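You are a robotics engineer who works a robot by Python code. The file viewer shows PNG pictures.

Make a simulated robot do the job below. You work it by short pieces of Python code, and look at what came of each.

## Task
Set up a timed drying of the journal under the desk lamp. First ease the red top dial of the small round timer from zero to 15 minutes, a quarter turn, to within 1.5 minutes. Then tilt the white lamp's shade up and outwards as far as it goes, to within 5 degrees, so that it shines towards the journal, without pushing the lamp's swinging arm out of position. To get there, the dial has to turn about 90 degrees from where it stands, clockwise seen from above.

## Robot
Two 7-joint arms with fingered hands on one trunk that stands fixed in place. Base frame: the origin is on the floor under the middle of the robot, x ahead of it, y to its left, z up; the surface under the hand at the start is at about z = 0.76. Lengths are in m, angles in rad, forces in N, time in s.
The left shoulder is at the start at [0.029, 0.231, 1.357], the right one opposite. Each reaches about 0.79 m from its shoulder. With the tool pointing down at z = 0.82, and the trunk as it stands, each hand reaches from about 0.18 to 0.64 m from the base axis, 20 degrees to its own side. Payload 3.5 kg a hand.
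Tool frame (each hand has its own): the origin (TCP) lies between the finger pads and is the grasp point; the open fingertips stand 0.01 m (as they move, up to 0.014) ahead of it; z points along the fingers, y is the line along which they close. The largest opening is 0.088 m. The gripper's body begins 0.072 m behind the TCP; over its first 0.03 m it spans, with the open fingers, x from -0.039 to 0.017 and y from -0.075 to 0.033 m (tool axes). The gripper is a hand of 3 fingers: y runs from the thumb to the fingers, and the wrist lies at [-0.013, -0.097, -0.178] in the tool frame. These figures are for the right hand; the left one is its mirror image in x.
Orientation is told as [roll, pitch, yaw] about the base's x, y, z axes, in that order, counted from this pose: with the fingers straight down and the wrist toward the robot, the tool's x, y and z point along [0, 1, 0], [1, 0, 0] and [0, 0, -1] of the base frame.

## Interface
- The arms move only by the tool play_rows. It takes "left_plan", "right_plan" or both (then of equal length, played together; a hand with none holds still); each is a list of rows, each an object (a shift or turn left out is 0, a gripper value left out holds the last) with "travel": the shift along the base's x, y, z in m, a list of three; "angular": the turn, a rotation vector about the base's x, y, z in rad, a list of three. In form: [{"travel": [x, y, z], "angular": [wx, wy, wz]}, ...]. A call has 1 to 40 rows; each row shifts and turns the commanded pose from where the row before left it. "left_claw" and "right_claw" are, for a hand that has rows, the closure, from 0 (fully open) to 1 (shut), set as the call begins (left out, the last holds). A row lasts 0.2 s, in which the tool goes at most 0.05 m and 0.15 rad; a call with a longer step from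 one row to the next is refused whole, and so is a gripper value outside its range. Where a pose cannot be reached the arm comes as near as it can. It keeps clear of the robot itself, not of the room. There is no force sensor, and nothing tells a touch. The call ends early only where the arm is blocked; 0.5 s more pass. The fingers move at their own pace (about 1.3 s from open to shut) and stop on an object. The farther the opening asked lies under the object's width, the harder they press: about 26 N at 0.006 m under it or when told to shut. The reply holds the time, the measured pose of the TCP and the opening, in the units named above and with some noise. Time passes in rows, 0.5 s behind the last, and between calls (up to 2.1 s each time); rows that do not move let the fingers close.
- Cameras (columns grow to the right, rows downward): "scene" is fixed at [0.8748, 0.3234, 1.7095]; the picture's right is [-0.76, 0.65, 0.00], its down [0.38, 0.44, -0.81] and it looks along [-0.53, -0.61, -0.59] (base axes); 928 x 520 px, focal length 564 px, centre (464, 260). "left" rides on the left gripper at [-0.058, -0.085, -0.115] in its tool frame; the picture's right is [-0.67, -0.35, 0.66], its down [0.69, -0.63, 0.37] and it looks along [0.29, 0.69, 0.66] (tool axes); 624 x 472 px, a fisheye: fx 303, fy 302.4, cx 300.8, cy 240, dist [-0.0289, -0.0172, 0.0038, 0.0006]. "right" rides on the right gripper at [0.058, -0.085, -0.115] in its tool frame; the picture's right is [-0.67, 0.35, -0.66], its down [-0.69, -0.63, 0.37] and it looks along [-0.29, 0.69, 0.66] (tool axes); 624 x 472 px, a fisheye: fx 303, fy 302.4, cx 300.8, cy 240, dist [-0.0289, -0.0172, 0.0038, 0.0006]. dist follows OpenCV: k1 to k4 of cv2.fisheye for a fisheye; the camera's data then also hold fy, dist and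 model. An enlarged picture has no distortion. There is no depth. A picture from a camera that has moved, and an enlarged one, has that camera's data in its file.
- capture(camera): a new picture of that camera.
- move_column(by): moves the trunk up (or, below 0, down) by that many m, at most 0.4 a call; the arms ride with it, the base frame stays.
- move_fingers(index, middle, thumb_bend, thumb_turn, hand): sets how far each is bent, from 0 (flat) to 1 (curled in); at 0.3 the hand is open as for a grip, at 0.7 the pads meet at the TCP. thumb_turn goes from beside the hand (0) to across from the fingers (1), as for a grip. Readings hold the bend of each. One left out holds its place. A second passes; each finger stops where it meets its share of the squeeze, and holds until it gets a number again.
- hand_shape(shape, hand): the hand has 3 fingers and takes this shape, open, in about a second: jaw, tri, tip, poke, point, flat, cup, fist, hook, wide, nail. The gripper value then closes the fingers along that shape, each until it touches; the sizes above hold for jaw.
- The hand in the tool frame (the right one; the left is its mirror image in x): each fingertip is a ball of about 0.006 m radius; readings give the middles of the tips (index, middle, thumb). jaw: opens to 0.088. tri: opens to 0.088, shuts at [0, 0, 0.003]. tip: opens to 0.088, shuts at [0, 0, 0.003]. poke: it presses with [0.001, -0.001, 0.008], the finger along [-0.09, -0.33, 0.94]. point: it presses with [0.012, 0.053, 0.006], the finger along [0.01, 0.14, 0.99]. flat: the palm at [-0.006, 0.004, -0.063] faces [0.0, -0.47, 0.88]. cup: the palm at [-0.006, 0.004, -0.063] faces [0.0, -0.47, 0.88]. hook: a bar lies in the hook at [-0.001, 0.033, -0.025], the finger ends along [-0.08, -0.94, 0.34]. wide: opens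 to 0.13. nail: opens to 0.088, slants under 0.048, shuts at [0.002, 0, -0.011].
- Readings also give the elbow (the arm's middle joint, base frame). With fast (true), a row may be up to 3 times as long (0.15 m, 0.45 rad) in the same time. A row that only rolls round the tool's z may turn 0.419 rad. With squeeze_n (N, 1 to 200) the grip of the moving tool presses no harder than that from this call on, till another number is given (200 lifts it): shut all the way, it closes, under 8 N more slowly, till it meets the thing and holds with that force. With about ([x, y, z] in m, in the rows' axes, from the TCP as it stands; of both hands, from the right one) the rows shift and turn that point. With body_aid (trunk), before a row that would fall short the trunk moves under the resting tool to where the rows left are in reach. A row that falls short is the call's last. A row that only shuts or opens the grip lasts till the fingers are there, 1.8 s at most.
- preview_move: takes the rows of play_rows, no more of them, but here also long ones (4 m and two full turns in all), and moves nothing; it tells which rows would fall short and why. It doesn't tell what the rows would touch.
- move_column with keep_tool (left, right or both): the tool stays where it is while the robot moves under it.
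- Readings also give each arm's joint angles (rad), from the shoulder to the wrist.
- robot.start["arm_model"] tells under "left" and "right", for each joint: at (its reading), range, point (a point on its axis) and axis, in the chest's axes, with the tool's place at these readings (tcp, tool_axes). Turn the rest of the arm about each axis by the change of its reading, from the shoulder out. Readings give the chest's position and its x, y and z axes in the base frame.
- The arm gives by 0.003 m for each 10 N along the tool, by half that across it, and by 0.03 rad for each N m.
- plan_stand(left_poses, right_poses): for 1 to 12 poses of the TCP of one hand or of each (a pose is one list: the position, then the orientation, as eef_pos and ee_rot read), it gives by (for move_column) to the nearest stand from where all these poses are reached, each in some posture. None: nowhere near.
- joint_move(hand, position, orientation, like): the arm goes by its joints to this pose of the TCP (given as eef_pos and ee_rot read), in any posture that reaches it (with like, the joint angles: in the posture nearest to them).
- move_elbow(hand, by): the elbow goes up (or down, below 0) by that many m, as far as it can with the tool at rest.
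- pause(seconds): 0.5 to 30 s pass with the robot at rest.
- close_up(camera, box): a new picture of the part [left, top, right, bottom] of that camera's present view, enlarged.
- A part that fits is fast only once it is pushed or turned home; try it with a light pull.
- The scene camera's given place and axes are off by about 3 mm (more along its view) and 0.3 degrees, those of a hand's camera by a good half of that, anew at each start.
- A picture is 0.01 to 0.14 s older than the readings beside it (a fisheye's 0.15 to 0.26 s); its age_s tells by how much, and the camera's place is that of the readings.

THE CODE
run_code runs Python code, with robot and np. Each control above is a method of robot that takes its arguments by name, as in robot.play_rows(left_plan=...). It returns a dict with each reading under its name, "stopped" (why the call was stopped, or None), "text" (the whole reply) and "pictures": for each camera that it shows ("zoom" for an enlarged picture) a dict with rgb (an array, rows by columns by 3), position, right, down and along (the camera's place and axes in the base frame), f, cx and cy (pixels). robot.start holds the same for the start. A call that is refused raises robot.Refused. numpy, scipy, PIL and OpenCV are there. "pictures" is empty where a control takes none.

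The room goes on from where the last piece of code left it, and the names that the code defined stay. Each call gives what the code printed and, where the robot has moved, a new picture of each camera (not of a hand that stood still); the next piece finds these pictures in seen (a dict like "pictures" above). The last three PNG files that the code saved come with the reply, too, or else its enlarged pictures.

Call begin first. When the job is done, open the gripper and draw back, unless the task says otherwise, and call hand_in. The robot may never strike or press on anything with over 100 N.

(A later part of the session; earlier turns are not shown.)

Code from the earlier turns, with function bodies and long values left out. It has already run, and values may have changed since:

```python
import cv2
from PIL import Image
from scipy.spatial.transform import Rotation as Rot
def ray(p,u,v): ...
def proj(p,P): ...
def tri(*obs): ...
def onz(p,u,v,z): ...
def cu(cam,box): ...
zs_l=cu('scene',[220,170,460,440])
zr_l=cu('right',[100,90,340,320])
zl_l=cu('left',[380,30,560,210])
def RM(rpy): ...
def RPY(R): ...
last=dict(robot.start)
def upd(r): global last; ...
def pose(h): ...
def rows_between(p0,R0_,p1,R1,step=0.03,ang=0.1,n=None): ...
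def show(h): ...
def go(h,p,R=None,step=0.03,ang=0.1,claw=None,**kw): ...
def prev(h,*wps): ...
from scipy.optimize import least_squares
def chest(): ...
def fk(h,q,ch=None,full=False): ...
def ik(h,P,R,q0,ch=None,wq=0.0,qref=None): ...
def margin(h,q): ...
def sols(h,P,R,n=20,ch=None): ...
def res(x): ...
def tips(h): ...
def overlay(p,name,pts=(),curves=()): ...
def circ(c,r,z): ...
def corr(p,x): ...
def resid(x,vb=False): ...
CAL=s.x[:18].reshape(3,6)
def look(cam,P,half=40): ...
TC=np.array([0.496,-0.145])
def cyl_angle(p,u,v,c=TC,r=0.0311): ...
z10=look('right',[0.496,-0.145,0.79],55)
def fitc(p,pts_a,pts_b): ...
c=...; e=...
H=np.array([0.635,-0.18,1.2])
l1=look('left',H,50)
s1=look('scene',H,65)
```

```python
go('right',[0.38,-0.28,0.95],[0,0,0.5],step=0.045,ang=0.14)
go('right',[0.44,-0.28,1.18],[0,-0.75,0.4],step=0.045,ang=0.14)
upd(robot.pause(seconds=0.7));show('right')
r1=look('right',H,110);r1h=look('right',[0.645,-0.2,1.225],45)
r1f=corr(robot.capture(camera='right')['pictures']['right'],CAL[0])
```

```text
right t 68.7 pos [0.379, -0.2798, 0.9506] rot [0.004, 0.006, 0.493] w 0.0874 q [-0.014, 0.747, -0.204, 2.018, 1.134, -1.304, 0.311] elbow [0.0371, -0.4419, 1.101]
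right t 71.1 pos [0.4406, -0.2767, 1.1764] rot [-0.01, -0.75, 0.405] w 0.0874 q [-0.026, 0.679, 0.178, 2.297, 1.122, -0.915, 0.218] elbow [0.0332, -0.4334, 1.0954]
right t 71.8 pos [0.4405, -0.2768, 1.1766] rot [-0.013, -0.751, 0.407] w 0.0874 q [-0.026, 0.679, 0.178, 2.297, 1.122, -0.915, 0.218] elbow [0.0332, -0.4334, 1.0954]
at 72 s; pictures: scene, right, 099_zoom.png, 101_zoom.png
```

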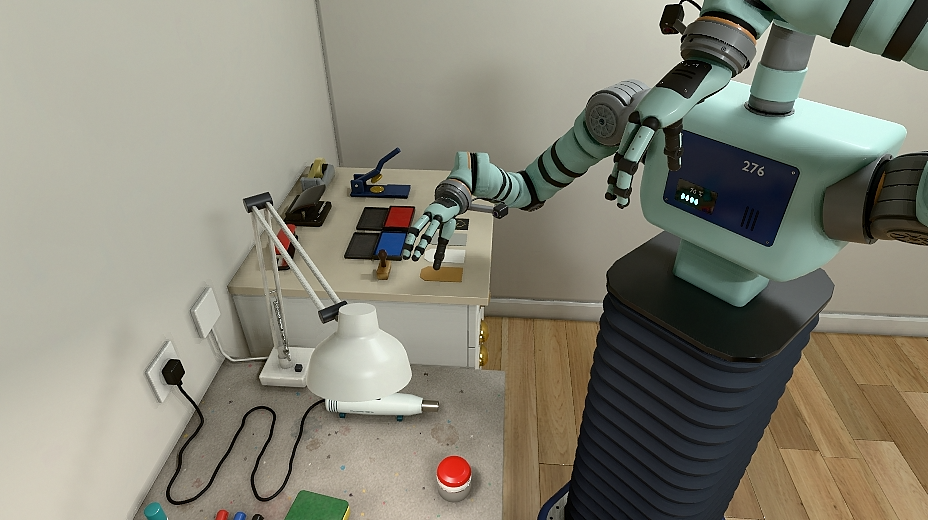

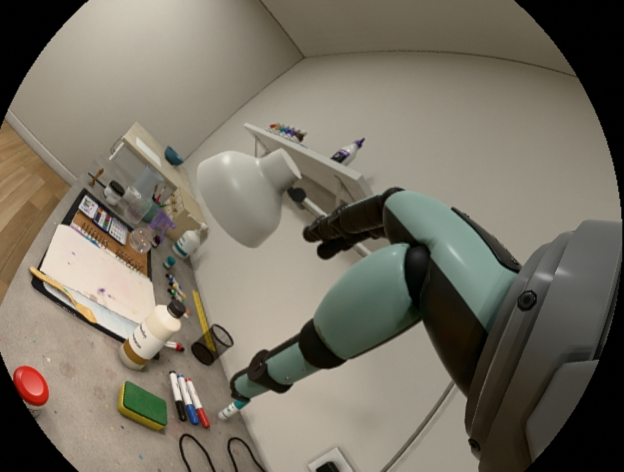

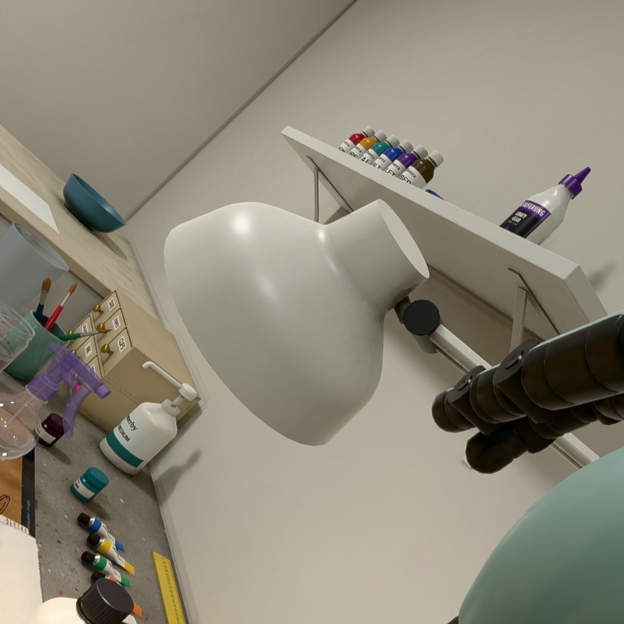

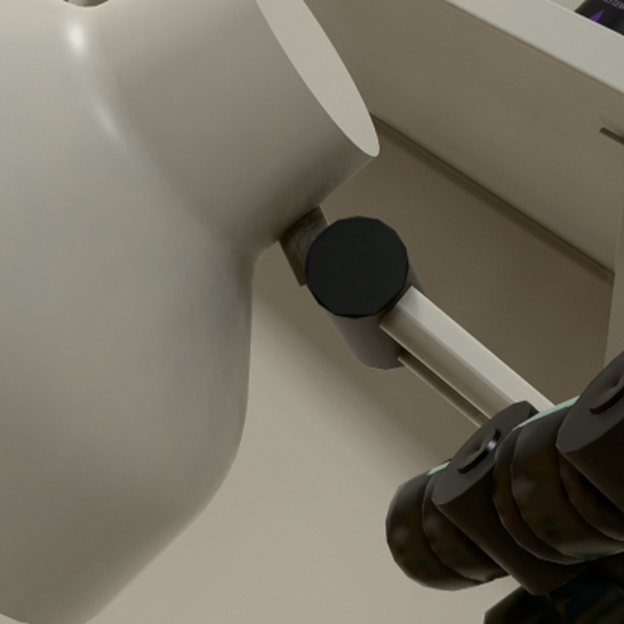

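```python
zr=corr(zr_l,CAL[0]);zs=corr(zs_l,CAL[2]);zl=corr(zl_l,CAL[1])
print('near end',tri((r1h,357,267),(l1,295,272)))
print('top',tri((l1,190,311),(s1,489,161),(r1,403,240),(zr,254,176)))
print('mid barrel',tri((l1,262,258),(s1,392,171),(zr,300,230)))
# top circle and rim circle fit
topc=[(l1,[(121,328),(135,350),(175,358),(220,346),(250,320),(259,295),(243,272),(205,264),(160,276),(132,300)]),
(s1,[(416,163),(440,180),(485,185),(530,180),(562,160),(545,143),(495,136),(445,142)]),
(r1,[(380,200),(428,279)]),(r1h,[(258,0),(305,0),(345,65),(375,130),(376,155),(345,135),(300,75)]),
(zr,[(220,162),(232,142),(258,142),(283,165),(289,195),(275,212),(250,210),(226,188)])]
rimc=[(l1,[(8,505),(20,548),(55,583),(110,605),(170,609),(230,598),(285,570),(325,535)]),
(r1,[(165,262),(185,325),(225,382),(270,425),(310,445)]),
(zs,[(402,410),(430,434),(470,445),(520,445),(570,431),(600,402)]),
(zr,[(111,190),(122,235),(160,275),(210,297),(255,296)])]
def circres(c,n,r,obs):
    o=[]
    a=np.linspace(0,2*np.pi,720);e1=np.cross(n,[1,0,0]);e1/=np.linalg.norm(e1);e2=np.cross(n,e1)
    C=c+r*(np.outer(np.cos(a),e1)+np.outer(np.sin(a),e2))
    for p,pts in obs:
        for u,v in pts:
            O,d=ray(p,u,v);o.append(np.min(np.linalg.norm(np.cross(C-O,d),axis=1)))
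    return o
def f(x):
    n=np.array([x[3],x[4],-1]);n/=np.linalg.norm(n)
    return np.array(circres(x[:3],n,x[5],topc)+circres(x[:3]+n*x[6],n,x[7],rimc))
s=least_squares(f,[0.63,-0.165,1.252,0,0,0.022,0.12,0.075],diff_step=None,x_scale=0.01,loss='soft_l1',f_scale=0.001);print(s.x,np.abs(s.fun).round(4))
SH=s.x.copy()
```

```text
near end (array([ 0.6248, -0.1999,  1.2356]), [0.0004, 0.0004])
top (array([ 0.6303, -0.1642,  1.2547]), [0.0015, 0.0017, 0.001, 0.0013])
mid barrel (array([ 0.6453, -0.2023,  1.2326]), [0.0013, 0.0011, 0.0016])
[ 0.6308 -0.164   1.2557  0.2356  0.2529  0.0225  0.09   -0.0656] [0.0021 0.0014 0.0012 0.0006 0.0001 0.0011 0.0009 0.0001 0.0008 0.0022
 0.     0.0006 0.0009 0.0014 0.0005 0.0024 0.0023 0.0016 0.0004 0.
 0.0011 0.0019 0.0015 0.001  0.0001 0.0004 0.0005 0.0001 0.0006 0.0004
 0.001  0.0001 0.0019 0.0019 0.0007 0.0004 0.0001 0.0006 0.0006 0.0004
 0.0002 0.0003 0.0004 0.0008 0.0001 0.0006 0.001  0.0011 0.0003 0.0001
 0.0014 0.0026 0.0031 0.0009 0.0001 0.0006 0.0006 0.0005 0.0005]
at 72 s; pictures: none, as the robot has not moved
```

```python
def circ3(c,n,r):
    n=np.array(n)/np.linalg.norm(n);a=np.linspace(0,2*np.pi,72);e1=np.cross(n,[1,0,0.01]);e1/=np.linalg.norm(e1);e2=np.cross(n,e1)
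    return np.array(c)+r*(np.outer(np.cos(a),e1)+np.outer(np.sin(a),e2))
def upright(p,target,f=None,size=700):
    O=np.array(p['position']);a=np.array(target)-O;a/=np.linalg.norm(a)
    rt=np.cross(a,[0,0,1.]);rt/=np.linalg.norm(rt);dn=np.cross(a,rt)
    f=f or p['f'];u,v=np.meshgrid(np.arange(size),np.arange(size))
    D=a+((u-size/2)/f)[...,None]*rt+((v-size/2)/f)[...,None]*dn
    uv=proj(p,O+D.reshape(-1,3)).reshape(size,size,2).astype(np.float32)
    return dict(rgb=cv2.remap(np.ascontiguousarray(p['rgb']),uv[...,0],uv[...,1],cv2.INTER_CUBIC),position=O,right=rt,down=dn,along=a,f=f,cx=size/2,cy=size/2)
n=np.array([SH[3],SH[4],-1]);n/=np.linalg.norm(n)
cs=[circ3(SH[:3],n,SH[5]),circ3(SH[:3]+n*SH[6],n,SH[7])]
overlay(upright(r1,H,1200),'o1.png',[],cs);overlay(l1,'o2.png',[],cs)
lsh=corr(cu('left',[130,0,350,160]),CAL[1]);Image.fromarray(lsh['rgb']).save('o3.png')
```

```text
at 72 s; pictures: o1.png, o2.png, o3.png
```

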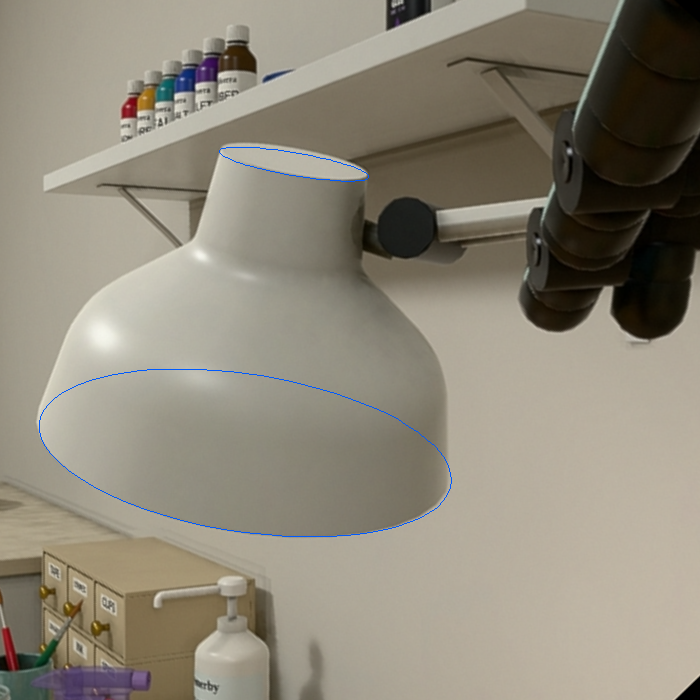

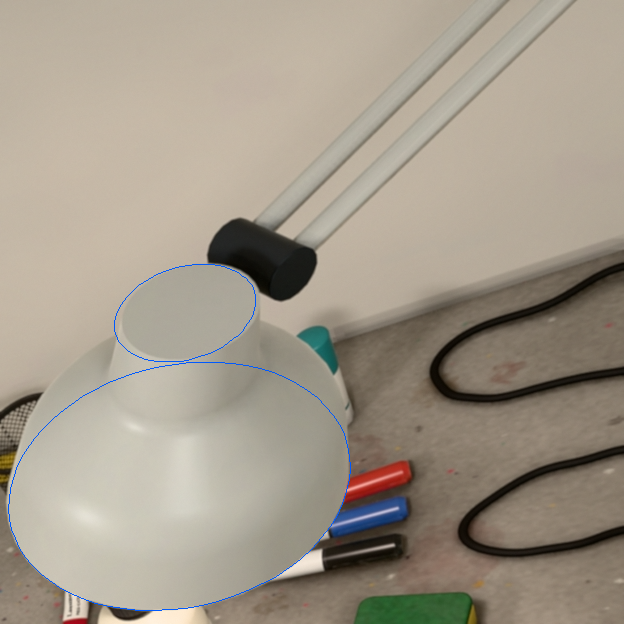

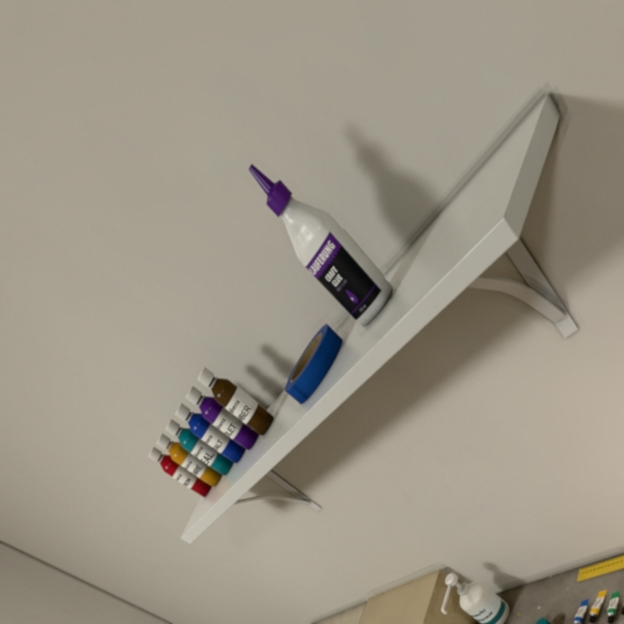

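```python
r1c=r1
print('shelf near corner',tri((lsh,505,218),(r1,578,266)),'far',tri((lsh,181,538),(r1,288,126)),'bracket foot',tri((lsh,570,330),(r1,467,463)))
print('far end',onz(s1,344,193,1.2356),onz(s1,344,193,1.233))
sE=look('scene',[0.612,-0.49,1.25],40);lE=look('left',[0.612,-0.49,1.25],30)
print(prev('left',([0.52,-0.06,1.40],[0,0,-0.5]))['text'])
```

```text
shelf near corner (array([ 0.9697, -0.1921,  1.4077]), [0.0005, 0.0005]) far (array([1.6732, 0.5077, 1.4092]), [0.0003, 0.0003]) bracket foot (array([ 1.1966, -0.2484,  1.2023]), [0.0017, 0.0017])
far end [ 0.6647 -0.1998  1.2356] [ 0.6635 -0.2027  1.233 ]
every row is in reach
left fingertips at the last pose, as now bent (base frame): [[0.558, -0.086, 1.4], [0.566, -0.074, 1.399], [0.474, -0.034, 1.4]]
every row is in reach
left fingertips at the last pose, as now bent (base frame): [[0.558, -0.086, 1.4], [0.566, -0.074, 1.399], [0.474, -0.034, 1.4]]
at 72 s; pictures: scene, 106_zoom.png, 108_zoom.png
```

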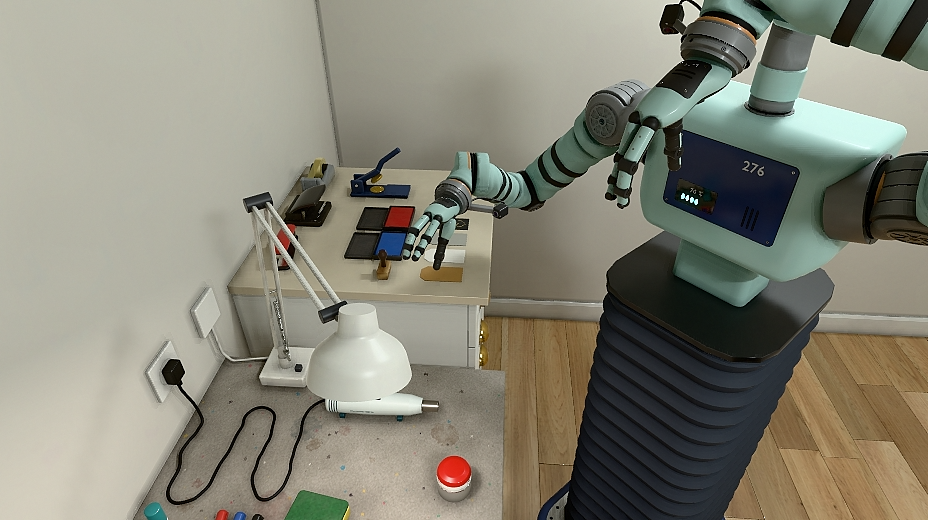

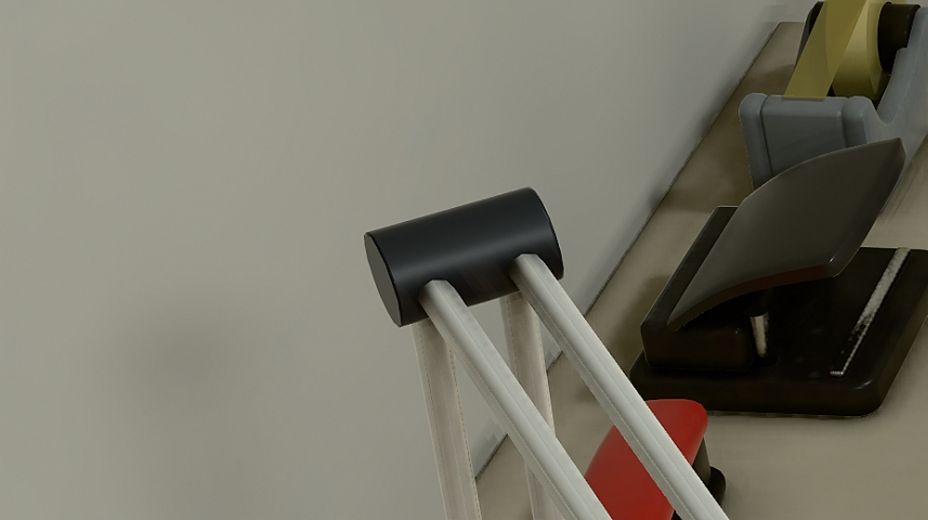

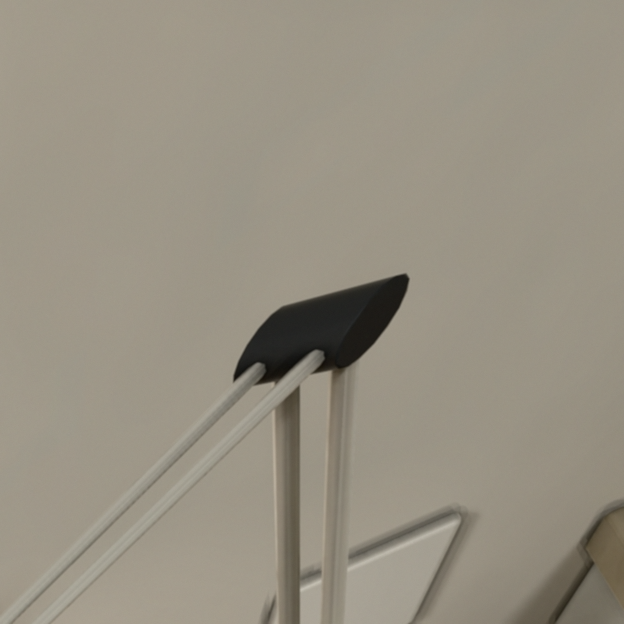

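```python
prev('left',([0.60,-0.13,1.38],[0,0.0,-0.9]))
prev('left',([0.58,-0.10,1.36],[0,0.0,-0.7]))
prev('left',([0.57,-0.12,1.37],[0,0.0,-0.3]))
for q in sols('left',[0.63,-0.164,1.26],[0,0,-0.8],16):print(q.round(2),round(margin('left',q),2),fk('left',q,full=True)[2][3].round(2))
```

```text
left hand would fall short: row 1 (row 1: joint 7 at its end (1 is at the shoulder); short by 0.105 m and 0.349 rad; no clear posture reaches the last pose from here; it does with the tool turned by [-0.052, -0.524, 0.0] rad about the base axes; with body_aid the robot looks for a place from which the rows are in reach)
left fingertips at the last pose, as now bent (base frame): [[0.624, -0.169, 1.38], [0.636, -0.162, 1.379], [0.567, -0.089, 1.38]]
left hand would fall short: row 1 (row 1: joint 7 at its end (1 is at the shoulder); short by 0.051 m and 0.157 rad; another posture of the arm reaches the last pose; with body_aid the robot looks for a place from which the rows are in reach)
left fingertips at the last pose, as now bent (base frame): [[0.612, -0.133, 1.36], [0.622, -0.123, 1.359], [0.539, -0.066, 1.36]]
every row is in reach
left fingertips at the last pose, as now bent (base frame): [[0.613, -0.137, 1.37], [0.618, -0.124, 1.369], [0.52, -0.103, 1.37]]
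at 72 s; pictures: scene
```

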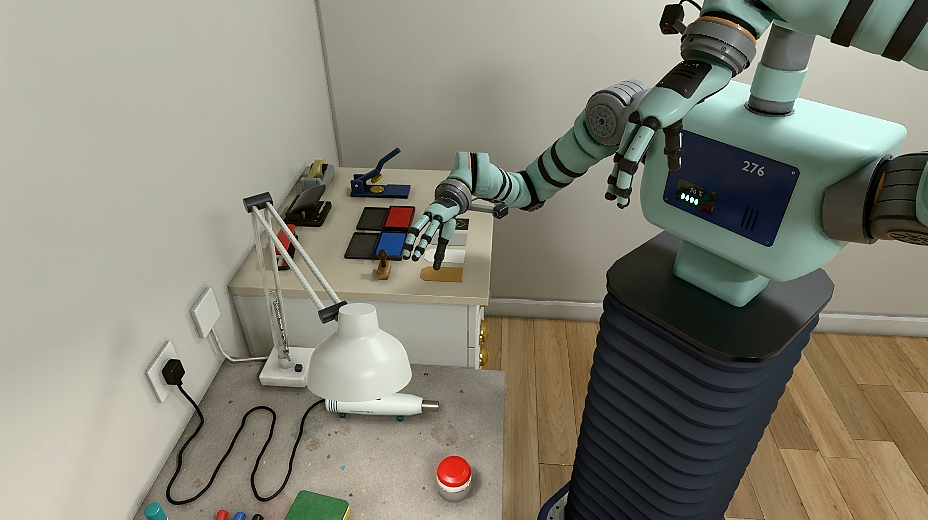

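```python
go('left',[0.57,-0.12,1.37],[0,0,-0.3],step=0.04)
upd(robot.pause(seconds=0.7));show('left')
l2=look('left',[0.64,-0.18,1.23],70);l2h=look('left',[0.645,-0.195,1.235],35)
overlay(l2,'o1.png',[],cs);Image.fromarray(l2h['rgb']).save('o2.png')
```

```text
left t 74.4 pos [0.5654, -0.1188, 1.3724] rot [0.0, -0.002, -0.296] w 0.0877 q [2.068, 0.192, -1.361, 0.658, -1.998, 1.515, -2.93] elbow [0.2918, 0.1326, 1.4764]
left t 75.1 pos [0.5654, -0.1188, 1.3723] rot [0.0, -0.002, -0.296] w 0.0877 q [2.068, 0.192, -1.361, 0.658, -1.998, 1.515, -2.93] elbow [0.2909, 0.1317, 1.4757]
at 75 s; pictures: scene, left, o1.png, o2.png
```

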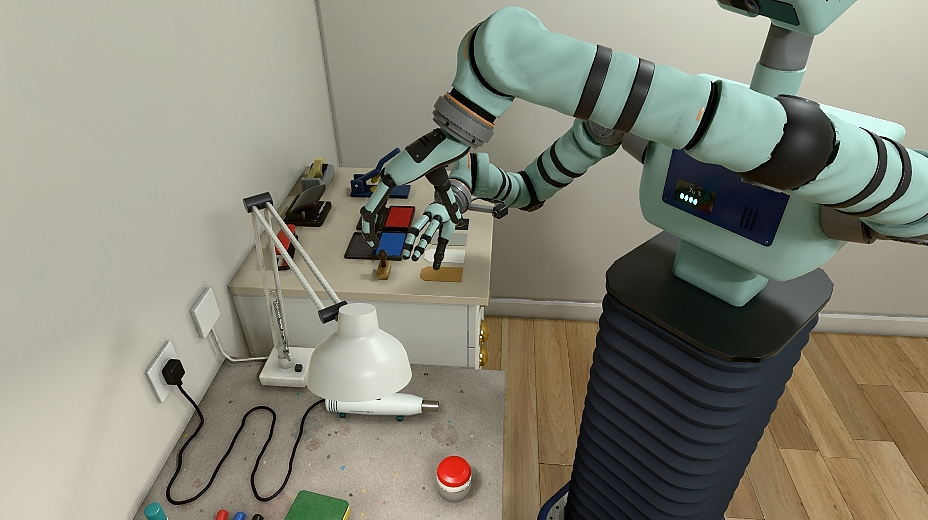

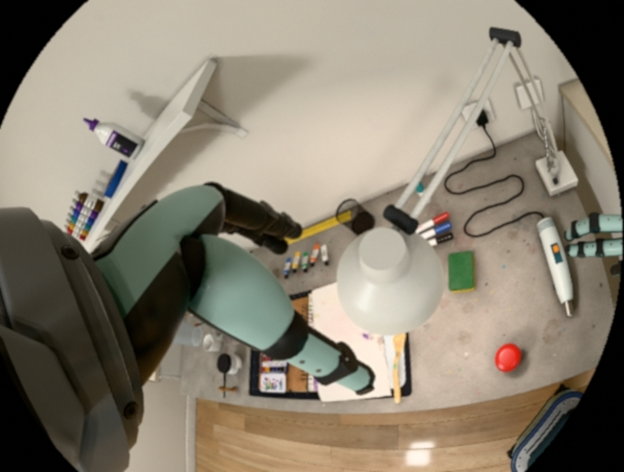

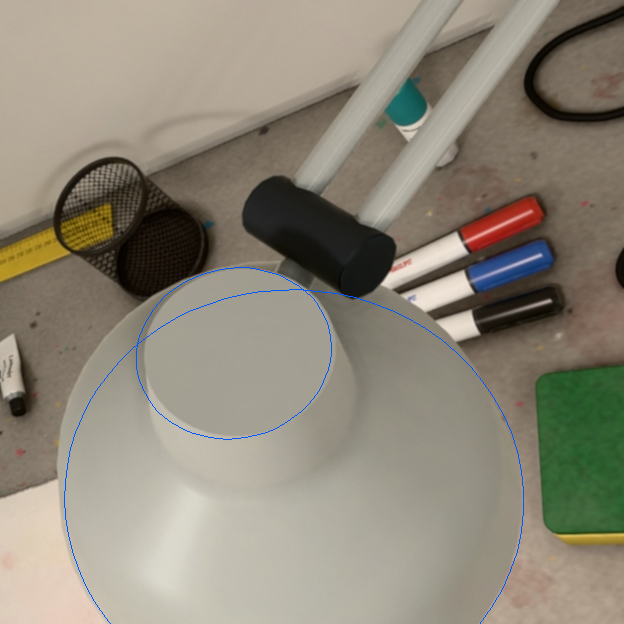

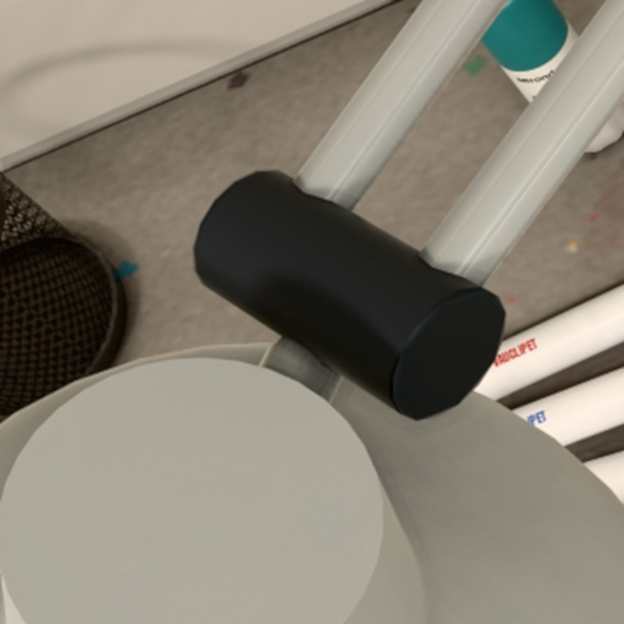

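```python
print('near end',tri((r1h,357,267),(l1,295,272),(l2h,448,354)))
print('top',tri((l1,190,311),(s1,489,161),(r1,403,240),(zr,254,176),(l2,240,353)))
print('far end',tri((s1,344,193),(l2h,245,232)))
lE2=look('left',[0.612,-0.49,1.25],25)
sB=look('scene',[0.6,-0.6,0.85],45)
sAll=corr(cu('scene',[220,170,460,440]),CAL[2])
Image.fromarray(lE2['rgb']).save('o1.png');Image.fromarray(sB['rgb']).save('o2.png')
```

```text
near end (array([ 0.6252, -0.1997,  1.2356]), [0.0004, 0.0006, 0.0004])
top (array([ 0.63  , -0.1644,  1.2546]), [0.0013, 0.0019, 0.0011, 0.0013, 0.0008])
far end (array([ 0.6632, -0.2038,  1.2322]), [0.0002, 0.0002])
at 75 s; pictures: o1.png, o2.png
```

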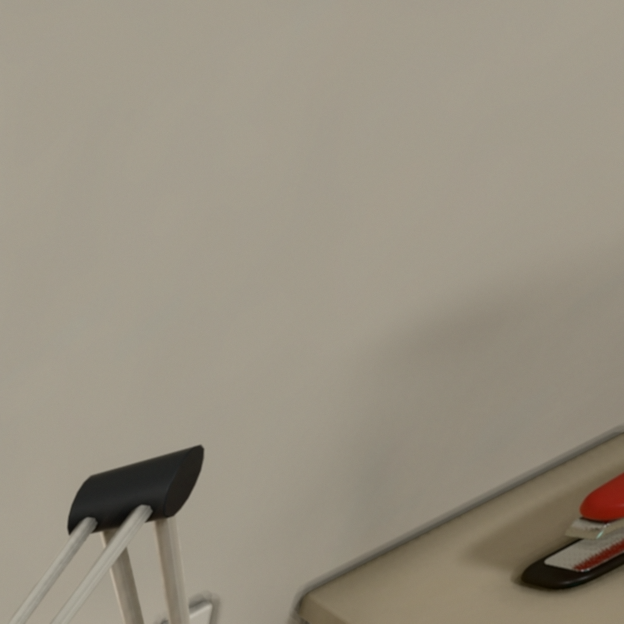

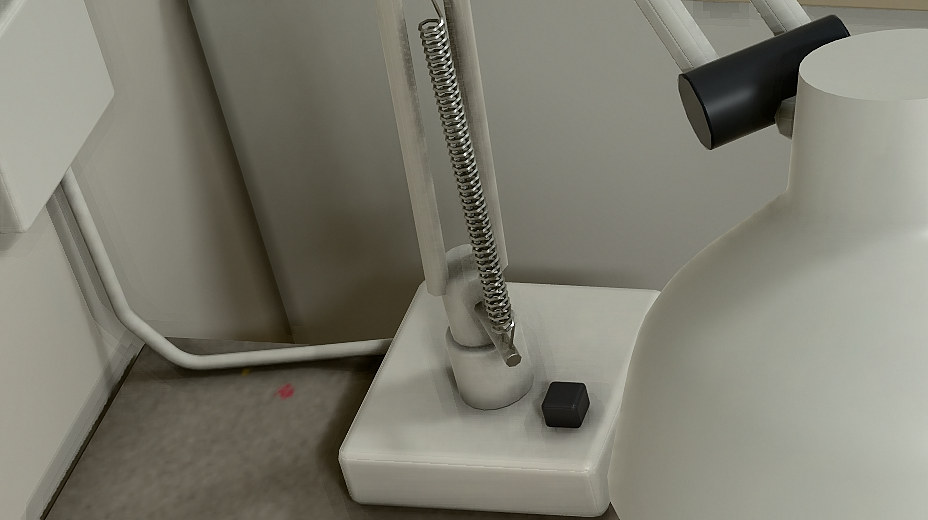

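```python
topc2=topc+[(l2,[(145,355),(160,405),(200,433),(250,437),(300,415),(331,360),(320,305),(280,273),(230,268),(175,292)])]
def f(x):
    n=np.array([x[3],x[4],-1]);n/=np.linalg.norm(n)
    return np.array(circres(x[:3],n,x[5],topc2)+circres(x[:3]+n*x[6],n,x[7],rimc))
s=least_squares(f,np.r_[SH[:7],abs(SH[7])],x_scale=0.01,loss='soft_l1',f_scale=0.001);SH=s.x;print(SH)
n0=np.array([SH[3],SH[4],-1]);n0/=np.linalg.norm(n0)
Hc=np.array([0.644,-0.202,1.235]);A=np.array([0.994,-0.11,0]);A/=np.linalg.norm(A);Ow=np.cross([0,0,1.],A)
Cr0=SH[:3]+n0*SH[6];RR=SH[7]
def RA(th):return Rot.from_rotvec(A*th).as_matrix()
eo=Ow-n0*(Ow@n0);eo/=np.linalg.norm(eo);ex=np.cross(n0,eo);print('n0',n0,'eo',eo,'ex',ex,'Cr',Cr0)
if ex[0]>0:ex=-ex
FT=np.array([-0.012,0.052,0.0]);FD=np.array([-0.01,0.14,0.99]);FD/=np.linalg.norm(FD)
def handpose(th,phi=0.45,beta=0.25,k=0.5,roll=0.0,gap=0.0,depth=0.02):
    er=eo*np.cos(phi)+ex*np.sin(phi)
    E=Hc+RA(th)@(Cr0+RR*er-Hc)
    d0=-er*np.cos(beta)-n0*np.sin(beta)
    d=RA(k*th)@d0
    tg=RA(th)@np.cross(n0,er)
    up=np.cross(d,tg);up/=np.linalg.norm(up)
    if up@(RA(th)@(-n0+0.5*er))<0:up=-up
    tip=E-up*(0.007+gap)+d*depth
    u0=np.array([0,0,1.])-d0*d0[2];u0/=np.linalg.norm(u0);u=RA(k*th)@Rot.from_rotvec(d0*roll).as_matrix()@u0
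    yt=np.array([0,1.,0])-FD*FD[1];yt/=np.linalg.norm(yt)
    R=np.stack([np.cross(u,d),u,d],1)@np.stack([np.cross(yt,FD),yt,FD],1).T
    return tip-R@FT,R
for phi in(0.45,0.7):
  for roll in(0,-0.6,0.6):
    P,R=handpose(0,phi=phi,roll=roll);print('phi',phi,'roll',roll,P,RPY(R))
    for q in sols('left',P,R,10):
        out=[];qq=q
        for th in np.radians([20,40,60,80]):
            qq,e=ik('left',*handpose(th,phi=phi,roll=roll),qq,wq=0.003);out.append((round(e,3),round(margin('left',qq),2)))
        print('  ',q.round(2),round(margin('left',q),2),fk('left',q,full=True)[2][3].round(2),[(float(a),float(b)) for a,b in out])
```

```text
[ 0.6306 -0.1643  1.2555  0.2389  0.2583  0.0224  0.0898  0.0656]
n0 [ 0.2254  0.2437 -0.9433] eo [0.0517 0.9639 0.2614] ex [ 0.9729 -0.1077  0.2047] Cr [ 0.6508 -0.1424  1.1708]
phi 0.45 roll 0 [ 0.6451 -0.095   1.1236] [ 0.0101 -1.5221 -1.2551]
phi 0.45 roll -0.6 [ 0.6154 -0.1045  1.1258] [-1.5174 -0.973   0.2007]
phi 0.45 roll 0.6 [ 0.6703 -0.0853  1.1393] [ 1.5376 -0.973  -2.7109]
phi 0.7 roll 0 [ 0.6361 -0.101   1.1201] [-3.1315 -1.543   2.1183]
phi 0.7 roll -0.6 [ 0.6093 -0.1169  1.1223] [-1.6536 -0.9775  0.5453]
phi 0.7 roll 0.6 [ 0.6577 -0.0847  1.1356] [ 1.6738 -0.9775 -2.5919]
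at 75 s; pictures: none, as the robot has not moved
```

```python
for phi in(0.45,0.7):
  for roll in(-1.2,-1.57):
    P,R=handpose(0,phi=phi,roll=roll);print('phi',phi,'roll',roll,P,RPY(R),'y',R[:,1],'wrist',P+R@np.array([0.013,-0.097,-0.178]))
    for q in sols('left',P,R,10):
        out=[];qq=q
        for th in np.radians([20,40,60,80]):
            qq,e=ik('left',*handpose(th,phi=phi,roll=roll),qq,wq=0.003);out.append((round(e,3),round(margin('left',qq),2)))
        print('  ',q.round(2),round(margin('left',q),2),fk('left',q,full=True)[2][3].round(2),[(float(a),float(b)) for a,b in out])
```

```text
phi 0.45 roll -1.2 [ 0.5916 -0.1104  1.1451] [-1.604  -0.3791  0.2007] y [0.9103 0.1852 0.3701] wrist [0.4748 0.0469 1.0917]
   [ 1.07  0.29 -1.32  1.01 -1.47 -0.7  -1.98] 0.69 [0.3  0.25 1.19] [(0.0, 0.63), (0.0, 0.35), (0.0, 0.2), (0.0, 0.13)]
   [ 0.83  0.15 -0.8   1.    0.58  0.38  1.2 ] 0.55 [0.26 0.23 1.14] [(0.0, 0.66), (0.0, 0.73), (0.0, 0.77), (0.0, 0.76)]
phi 0.45 roll -1.57 [ 0.5836 -0.1113  1.1629] [-1.6514 -0.0136  0.1759] y [0.9845 0.1749 0.0136] wrist [0.4577 0.0454 1.1343]
   [ 1.23  0.41 -1.51  1.25 -0.88 -0.66 -2.04] 0.82 [0.32 0.27 1.24] [(0.0, 0.74), (0.0, 0.58), (0.0, 0.48), (0.0, 0.35)]
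   [ 0.68  0.02 -0.46  1.23  1.1  -0.19  0.97] 0.42 [0.22 0.21 1.1 ] [(0.0, 0.38), (0.0, 0.38), (0.0, 0.38), (0.0, 0.35)]
   [ 0.72  0.09 -0.58  1.23 -2.41  0.11 -1.83] 0.45 [0.23 0.22 1.11] [(0.0, 0.18), (0.0, 0.04), (0.0, 0.0), (0.0, 0.0)]
   [ 0.9   0.29 -0.96  1.24  1.96  0.25  0.4 ] 0.69 [0.27 0.26 1.16] [(0.0, 0.44), (0.0, 0.12), (0.0, 0.0), (0.0, 0.0)]
phi 0.7 roll -1.2 [ 0.5867 -0.1268  1.1414] [-1.686  -0.3867  0.4632] y [0.8285 0.4138 0.3772] wrist [ 0.4393 -0.0045  1.0739]
   [ 1.07  0.18 -1.4   1.   -0.99 -1.01 -2.26] 0.58 [0.29 0.22 1.18] [(0.0, 0.43), (0.0, 0.18), (0.0, 0.0), (0.0, 0.0)]
   [ 0.72 -0.05 -0.65  0.99  0.85  0.48  0.6 ] 0.35 [0.22 0.18 1.11] [(0.0, 0.31), (0.0, 0.22), (0.0, 0.17), (0.0, 0.13)]
phi 0.7 roll -1.57 [ 0.5785 -0.1284  1.1589] [-1.7272 -0.0242  0.4091] y [0.9172 0.3977 0.0242] wrist [ 0.4213 -0.0071  1.116 ]
   [ 0.53 -0.33 -0.19  1.22  0.75 -0.09  0.8 ] 0.07 [0.17 0.12 1.09] [(0.0, 0.0), (0.0, 0.0), (0.0, 0.0), (0.0, 0.0)]
   [ 0.68 -0.   -0.67  1.23  1.88  0.37 -0.03] 0.4 [0.22 0.2  1.1 ] [(0.0, 0.52), (0.0, 0.25), (0.0, 0.04), (0.001, 0.0)]
   [ 0.53 -0.31 -0.22  1.22 -2.62  0.08 -2.18] 0.09 [0.17 0.13 1.09] [(0.0, 0.0), (0.024, 0.0), (0.054, 0.0), (0.045, 0.0)]
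at 75 s; pictures: none, as the robot has not moved
```

```python
go('left',[0.42,0.12,1.40],[0,0,0],step=0.045)
P0,Rp0=handpose(0,phi=0.35,roll=-1.45)
Pw=np.array([0.50,0.08,1.16])
qa=np.array(last['left_joint angles'])
qb,e=ik('left',Pw,Rp0,[1.23,0.41,-1.51,1.25,-0.88,-0.66,-2.04],wq=0.003);print(qb,e,P0,RPY(Rp0))
for s_ in np.linspace(0,1,11):
    P,R,pts=fk('left',qa+(qb-qa)*s_,full=True);print(round(s_,1),P,pts[6],pts[3])
prev('left',(Pw,Rp0))
```

```text
left t 77.7 pos [0.4201, 0.1203, 1.3987] rot [-0.002, 0.0, -0.001] w 0.0877 q [2.098, 1.159, -1.36, 1.944, -2.072, 1.791, -2.44] elbow [0.2168, 0.3984, 1.5243]
[ 1.1332  1.0262 -1.6607  1.7605 -1.2952 -0.8175 -1.7116] 5.3333710466906524e-05 [ 0.5888 -0.1049  1.1583] [-1.6071 -0.1283  0.0891]
0.0 [0.4173 0.123  1.4011] [0.3532 0.1363 1.5348] [0.2153 0.3991 1.5268]
0.1 [0.4433 0.1034 1.3665] [0.3833 0.1364 1.4986] [0.2292 0.402  1.507 ]
0.2 [0.4626 0.0829 1.3325] [0.4083 0.1373 1.4599] [0.2411 0.4053 1.4857]
0.3 [0.4763 0.0634 1.3011] [0.4281 0.1394 1.4196] [0.2509 0.4091 1.4631]
0.4 [0.4859 0.0467 1.2734] [0.4428 0.143  1.3783] [0.2583 0.4131 1.4395]
0.5 [0.4928 0.0346 1.2498] [0.4525 0.1484 1.3368] [0.2633 0.4174 1.415 ]
0.6 [0.4982 0.0287 1.2297] [0.4575 0.1559 1.2953] [0.2657 0.4219 1.3899]
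0.7 [0.5023 0.0302 1.212 ] [0.4576 0.1657 1.2542] [0.2655 0.4264 1.3644]
0.8 [0.5049 0.0395 1.1952] [0.4528 0.1777 1.2135] [0.2627 0.431  1.3389]
0.9 [0.5047 0.0565 1.1782] [0.4429 0.1917 1.1735] [0.2571 0.4355 1.3136]
1.0 [0.5  0.08 1.16] [0.4274 0.2073 1.1345] [0.249  0.4399 1.2888]
every row is in reach
left fingertips at the last pose, as now bent (base frame): [[0.55, 0.083, 1.172], [0.553, 0.082, 1.159], [0.453, 0.075, 1.154]]
at 78 s; pictures: scene, left
```

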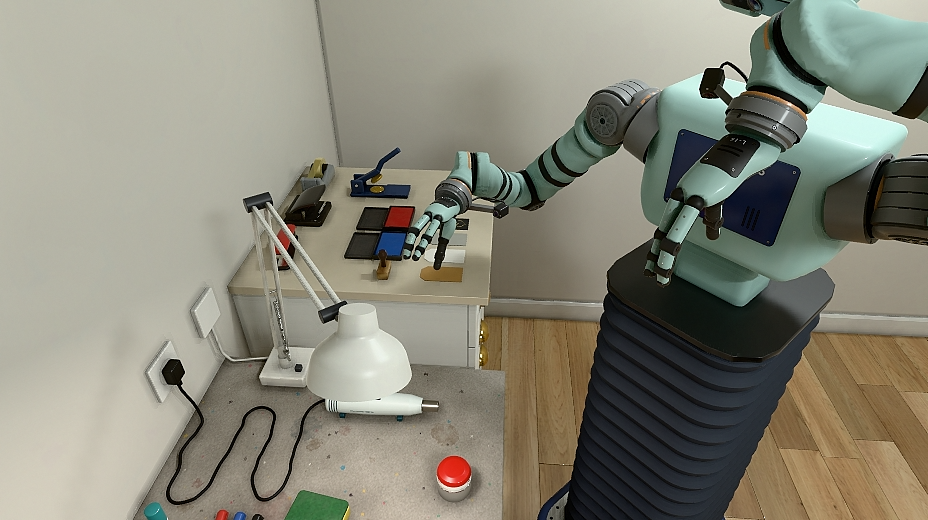

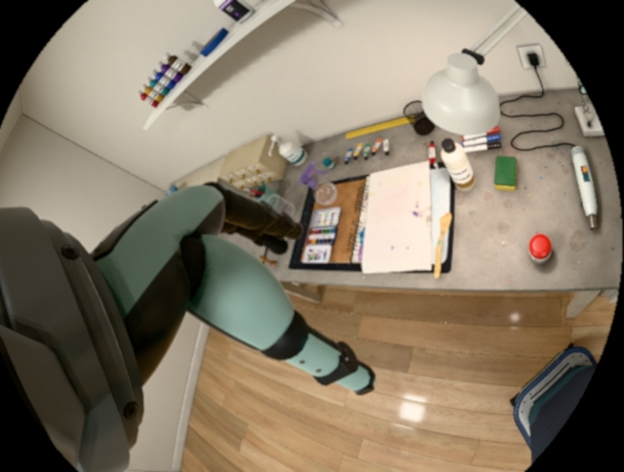

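```python
r=upd(robot.joint_move(hand='left',position=Pw.tolist(),orientation=RPY(Rp0).tolist(),like=qb.tolist()));show('left')
r=upd(robot.hand_shape(shape='point',hand='left'));print(last['left_fingertips'],last['left_bend'])
go('left',[0.575,-0.01,1.11],Rp0,step=0.03)
upd(robot.pause(seconds=0.7));show('left')
l3=look('left',Cr0,110)
n=n0;cs=[circ3(SH[:3],n,SH[5]),circ3(Cr0,n,RR)]
overlay(l3,'o1.png',tips('left'),cs)
r2=look('right',[0.63,-0.1,1.17],120);overlay(upright(r2,[0.63,-0.1,1.17],700),'o2.png',tips('left'),cs)
```

```text
left t 81.2 pos [0.4995, 0.0795, 1.1597] rot [-1.605, -0.129, 0.085] w 0.0877 q [1.084, 1.04, -1.593, 1.777, -1.332, -0.77, -1.737] elbow [0.2428, 0.4436, 1.2822]
[[-0.0106, 0.0529, 0.002], [0.0084, -0.007, -0.044], [-0.0232, 0.0323, -0.0208]] [0.26, 0.97, 0.0, 0.3]
left t 85.0 pos [0.5742, -0.0091, 1.1098] rot [-1.607, -0.128, 0.091] w 0.0 q [1.129, 0.616, -1.611, 1.262, -1.398, -0.763, -1.588] elbow [0.2966, 0.3394, 1.2315]
left t 85.7 pos [0.5743, -0.0091, 1.11] rot [-1.607, -0.128, 0.091] w 0.0 q [1.129, 0.616, -1.611, 1.262, -1.398, -0.763, -1.588] elbow [0.2966, 0.3394, 1.2315]
at 86 s; pictures: scene, left, o1.png, o2.png
```

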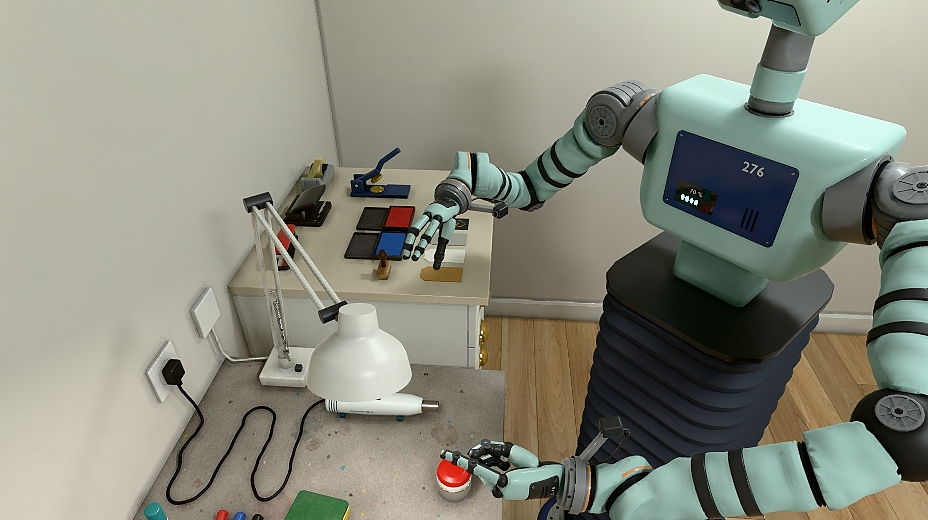

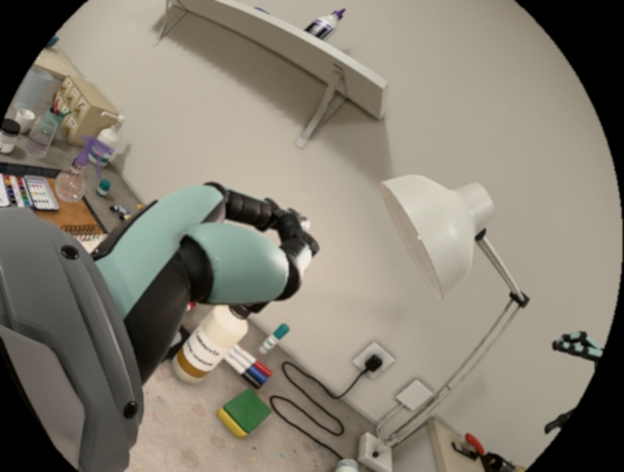

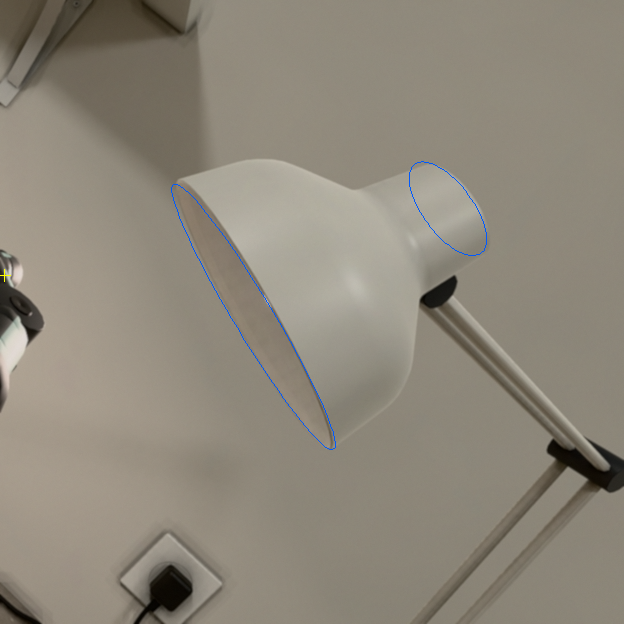

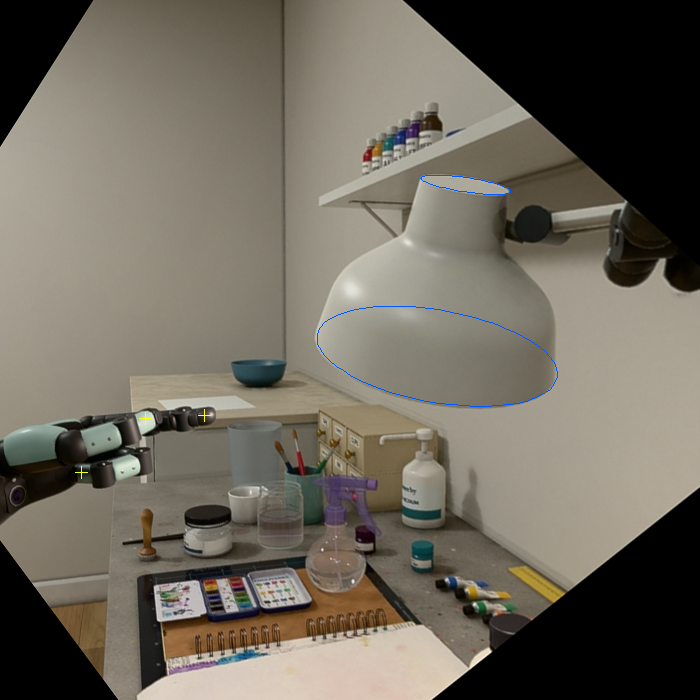

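```python
r=upd(robot.move_fingers(hand='left',index=0.26,middle=0.97,thumb_bend=0.3,thumb_turn=0.97));print(last['left_fingertips'],last['left_bend'])
rBase=look('right',H,110);sBase=corr(cu('scene',[230,180,430,420]),CAL[2]);RV=pose('right')
go('right',[0.40,-0.28,0.96],[0,0,0.6],step=0.045,ang=0.14)
go('right',[0.471,-0.221,0.865],[0,0,1.0],step=0.035)
upd(robot.pause(seconds=0.7));show('right')
z12=look('right',[0.498,-0.144,0.79],55);t12=last['t']
Image.fromarray(z12['rgb']).save('o1.png')
```

```text
[[-0.0053, 0.0544, 0.0014], [0.0074, -0.0093, -0.0449], [-0.0043, -0.0468, 0.0022]] [0.26, 0.97, 0.33, 0.95]
right t 88.6 pos [0.3991, -0.2794, 0.9567] rot [0.003, 0.002, 0.607] w 0.0874 q [0.073, 0.815, -0.251, 1.944, 1.26, -1.258, 0.19] elbow [0.0599, -0.4546, 1.1175]
right t 90.5 pos [0.4758, -0.2235, 0.8674] rot [0.001, -0.004, 0.997] w 0.0874 q [0.401, 0.578, -0.449, 1.306, 1.473, -1.152, -0.527] elbow [0.1578, -0.3832, 1.1]
right t 91.2 pos [0.4756, -0.2237, 0.8674] rot [0.001, -0.004, 0.997] w 0.0874 q [0.4, 0.579, -0.449, 1.306, 1.471, -1.152, -0.527] elbow [0.1578, -0.3832, 1.1]
at 91 s; pictures: scene, right, left, o1.png
```

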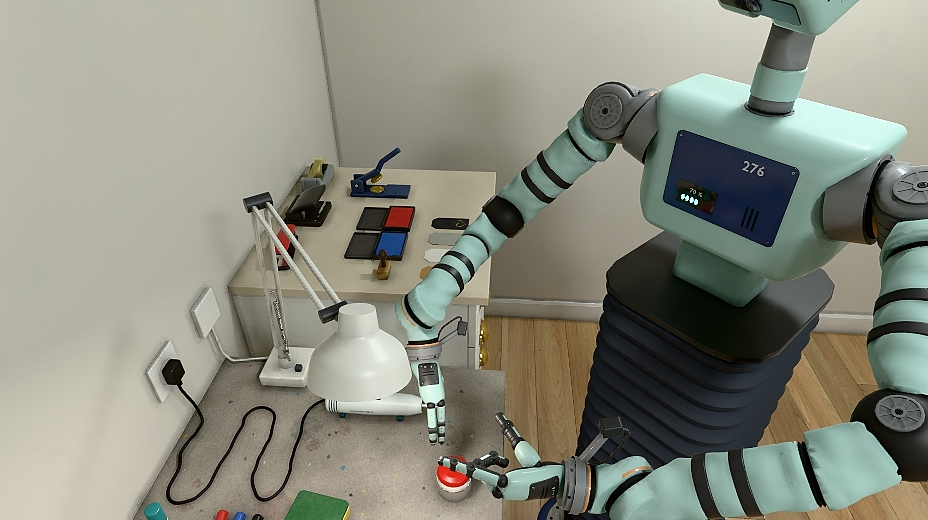

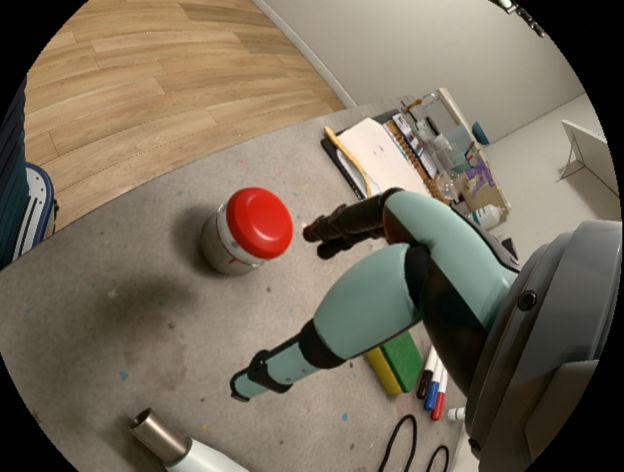

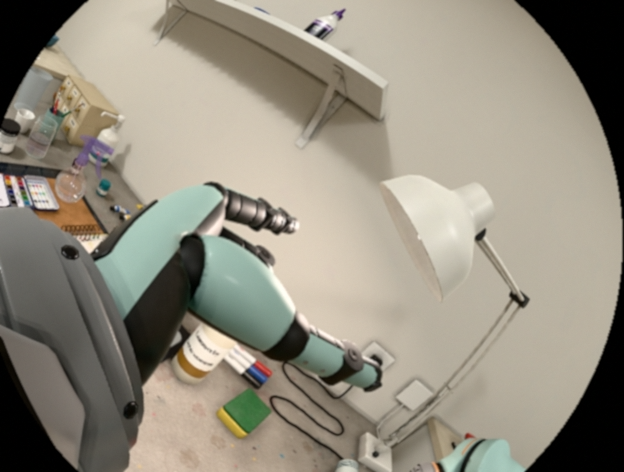

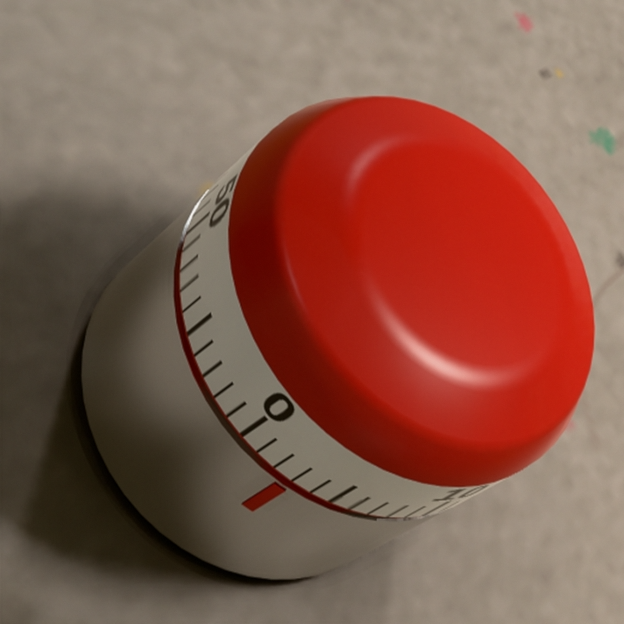

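```python
c,e=fitc(z12,[(229,230),(238,305),(270,370),(320,425),(390,468),(450,486)],[(175,290),(190,360),(235,440),(290,487),(350,514)]);print(c,e)
TC=np.array([0.498,-0.1443])
prev('right',([*TC,0.86],[0,0,0.72]),([*TC,0.80],[0,0,0.72]),([*TC,0.80],[0,0,-0.7]),([*TC,0.86],[0,0,-0.7]))
go('right',[*TC,0.86],[0,0,0.72],step=0.025)
go('right',[*TC,0.83],[0,0,0.72],step=0.012)
go('right',[*TC,0.8055],[0,0,0.72],step=0.007)
r=upd(robot.play_rows(right_plan=[{}]*4,right_claw=1.0,squeeze_n=12));show('right');print(tips('right'))
r=upd(robot.play_rows(right_plan=[{}]*2,right_claw=1.0,squeeze_n=20))
r=upd(robot.play_rows(right_plan=[{'travel':[0,0,-0.001]}]*4));show('right');print(tips('right'),last['right_bend'])
y0=last['right_ee_rot'][2]
r=upd(robot.play_rows(right_plan=[{'angular':[0,0,-1.385/26]}]*26));show('right');print(tips('right'),'turned',np.degrees(y0-last['right_ee_rot'][2]));tset=last['t']
r=upd(robot.play_rows(right_plan=[{'travel':[0,0,0.001]}]*2))
r=upd(robot.play_rows(right_plan=[{}]*3,right_claw=0.0));show('right')
go('right',[*TC,0.862],None,step=0.025)
go('right',[0.471,-0.221,0.865],[0,0,1.0],step=0.025,ang=0.14)
upd(robot.pause(seconds=0.6));show('right')
z13=look('right',[0.498,-0.144,0.79],55);t13=last['t']
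```

```text
[ 0.4996 -0.1431] 0.0006701745542213658
every row is in reach
right fingertips at the last pose, as now bent (base frame): [[0.537, -0.172, 0.858], [0.526, -0.182, 0.857], [0.456, -0.11, 0.859]]
right t 92.6 pos [0.4946, -0.1427, 0.8596] rot [0.002, 0.003, 0.726] w 0.0874 q [0.429, 0.387, -0.492, 1.316, 1.025, -1.059, -0.058] elbow [0.1639, -0.3312, 1.0813]
right t 93.7 pos [0.4984, -0.1462, 0.8293] rot [-0.005, -0.004, 0.717] w 0.0874 q [0.438, 0.356, -0.503, 1.192, 1.012, -0.944, -0.159] elbow [0.1698, -0.3191, 1.0771]
right t 94.8 pos [0.4973, -0.144, 0.8069] rot [-0.001, 0.007, 0.715] w 0.0874 q [0.456, 0.321, -0.518, 1.077, 1.014, -0.864, -0.237] elbow [0.1728, -0.3106, 1.0783]
right t 96.7 pos [0.4973, -0.1441, 0.807] rot [-0.003, 0.007, 0.715] w 0.0548 q [0.456, 0.321, -0.518, 1.077, 1.012, -0.866, -0.237] elbow [0.1754, -0.3083, 1.0781]
[[ 0.5177 -0.1184  0.8041]
 [ 0.5285 -0.1287  0.8042]
 [ 0.4702 -0.1672  0.8052]]
right t 98.2 pos [0.4976, -0.1435, 0.8067] rot [-0.003, 0.004, 0.716] w 0.0522 q [0.461, 0.318, -0.52, 1.066, 1.014, -0.859, -0.244] elbow [0.1776, -0.3054, 1.0743]
[[ 0.5192 -0.119   0.8035]
 [ 0.5269 -0.1295  0.8037]
 [ 0.4711 -0.1661  0.805 ]] [0.46, 0.46, 0.48, 0.99]
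right t 103.7 pos [0.4987, -0.1428, 0.8054] rot [0.003, -0.001, -0.663] w 0.0517 q [0.436, -0.028, -0.367, 1.012, -0.099, -1.365, 1.689] elbow [0.162, -0.2101, 1.0627]
[[ 0.5269 -0.1593  0.8023]
 [ 0.5177 -0.1702  0.8028]
 [ 0.4703 -0.1219  0.8034]] turned 79.01087994854052
right t 106.2 pos [0.5003, -0.1426, 0.8057] rot [0.0, 0.001, -0.664] w 0.0878 q [0.433, -0.028, -0.365, 1.018, -0.098, -1.37, 1.689] elbow [0.159, -0.2116, 1.062]
right t 107.4 pos [0.4954, -0.1436, 0.8604] rot [0.0, 0.001, -0.664] w 0.0878 q [0.393, -0.002, -0.365, 1.281, 0.033, -1.609, 1.663] elbow [0.1518, -0.2176, 1.0552]
right t 110.4 pos [0.4726, -0.2222, 0.8649] rot [0.002, 0.0, 1.0] w 0.0878 q [0.546, 0.771, -0.841, 1.312, 1.637, -0.853, -0.522] elbow [0.1827, -0.4216, 1.1443]
right t 111.0 pos [0.4728, -0.2221, 0.8649] rot [0.002, 0.0, 0.998] w 0.0878 q [0.546, 0.771, -0.841, 1.312, 1.635, -0.853, -0.52] elbow [0.1827, -0.4216, 1.1443]
at 111 s; pictures: scene, 163_zoom.png
```

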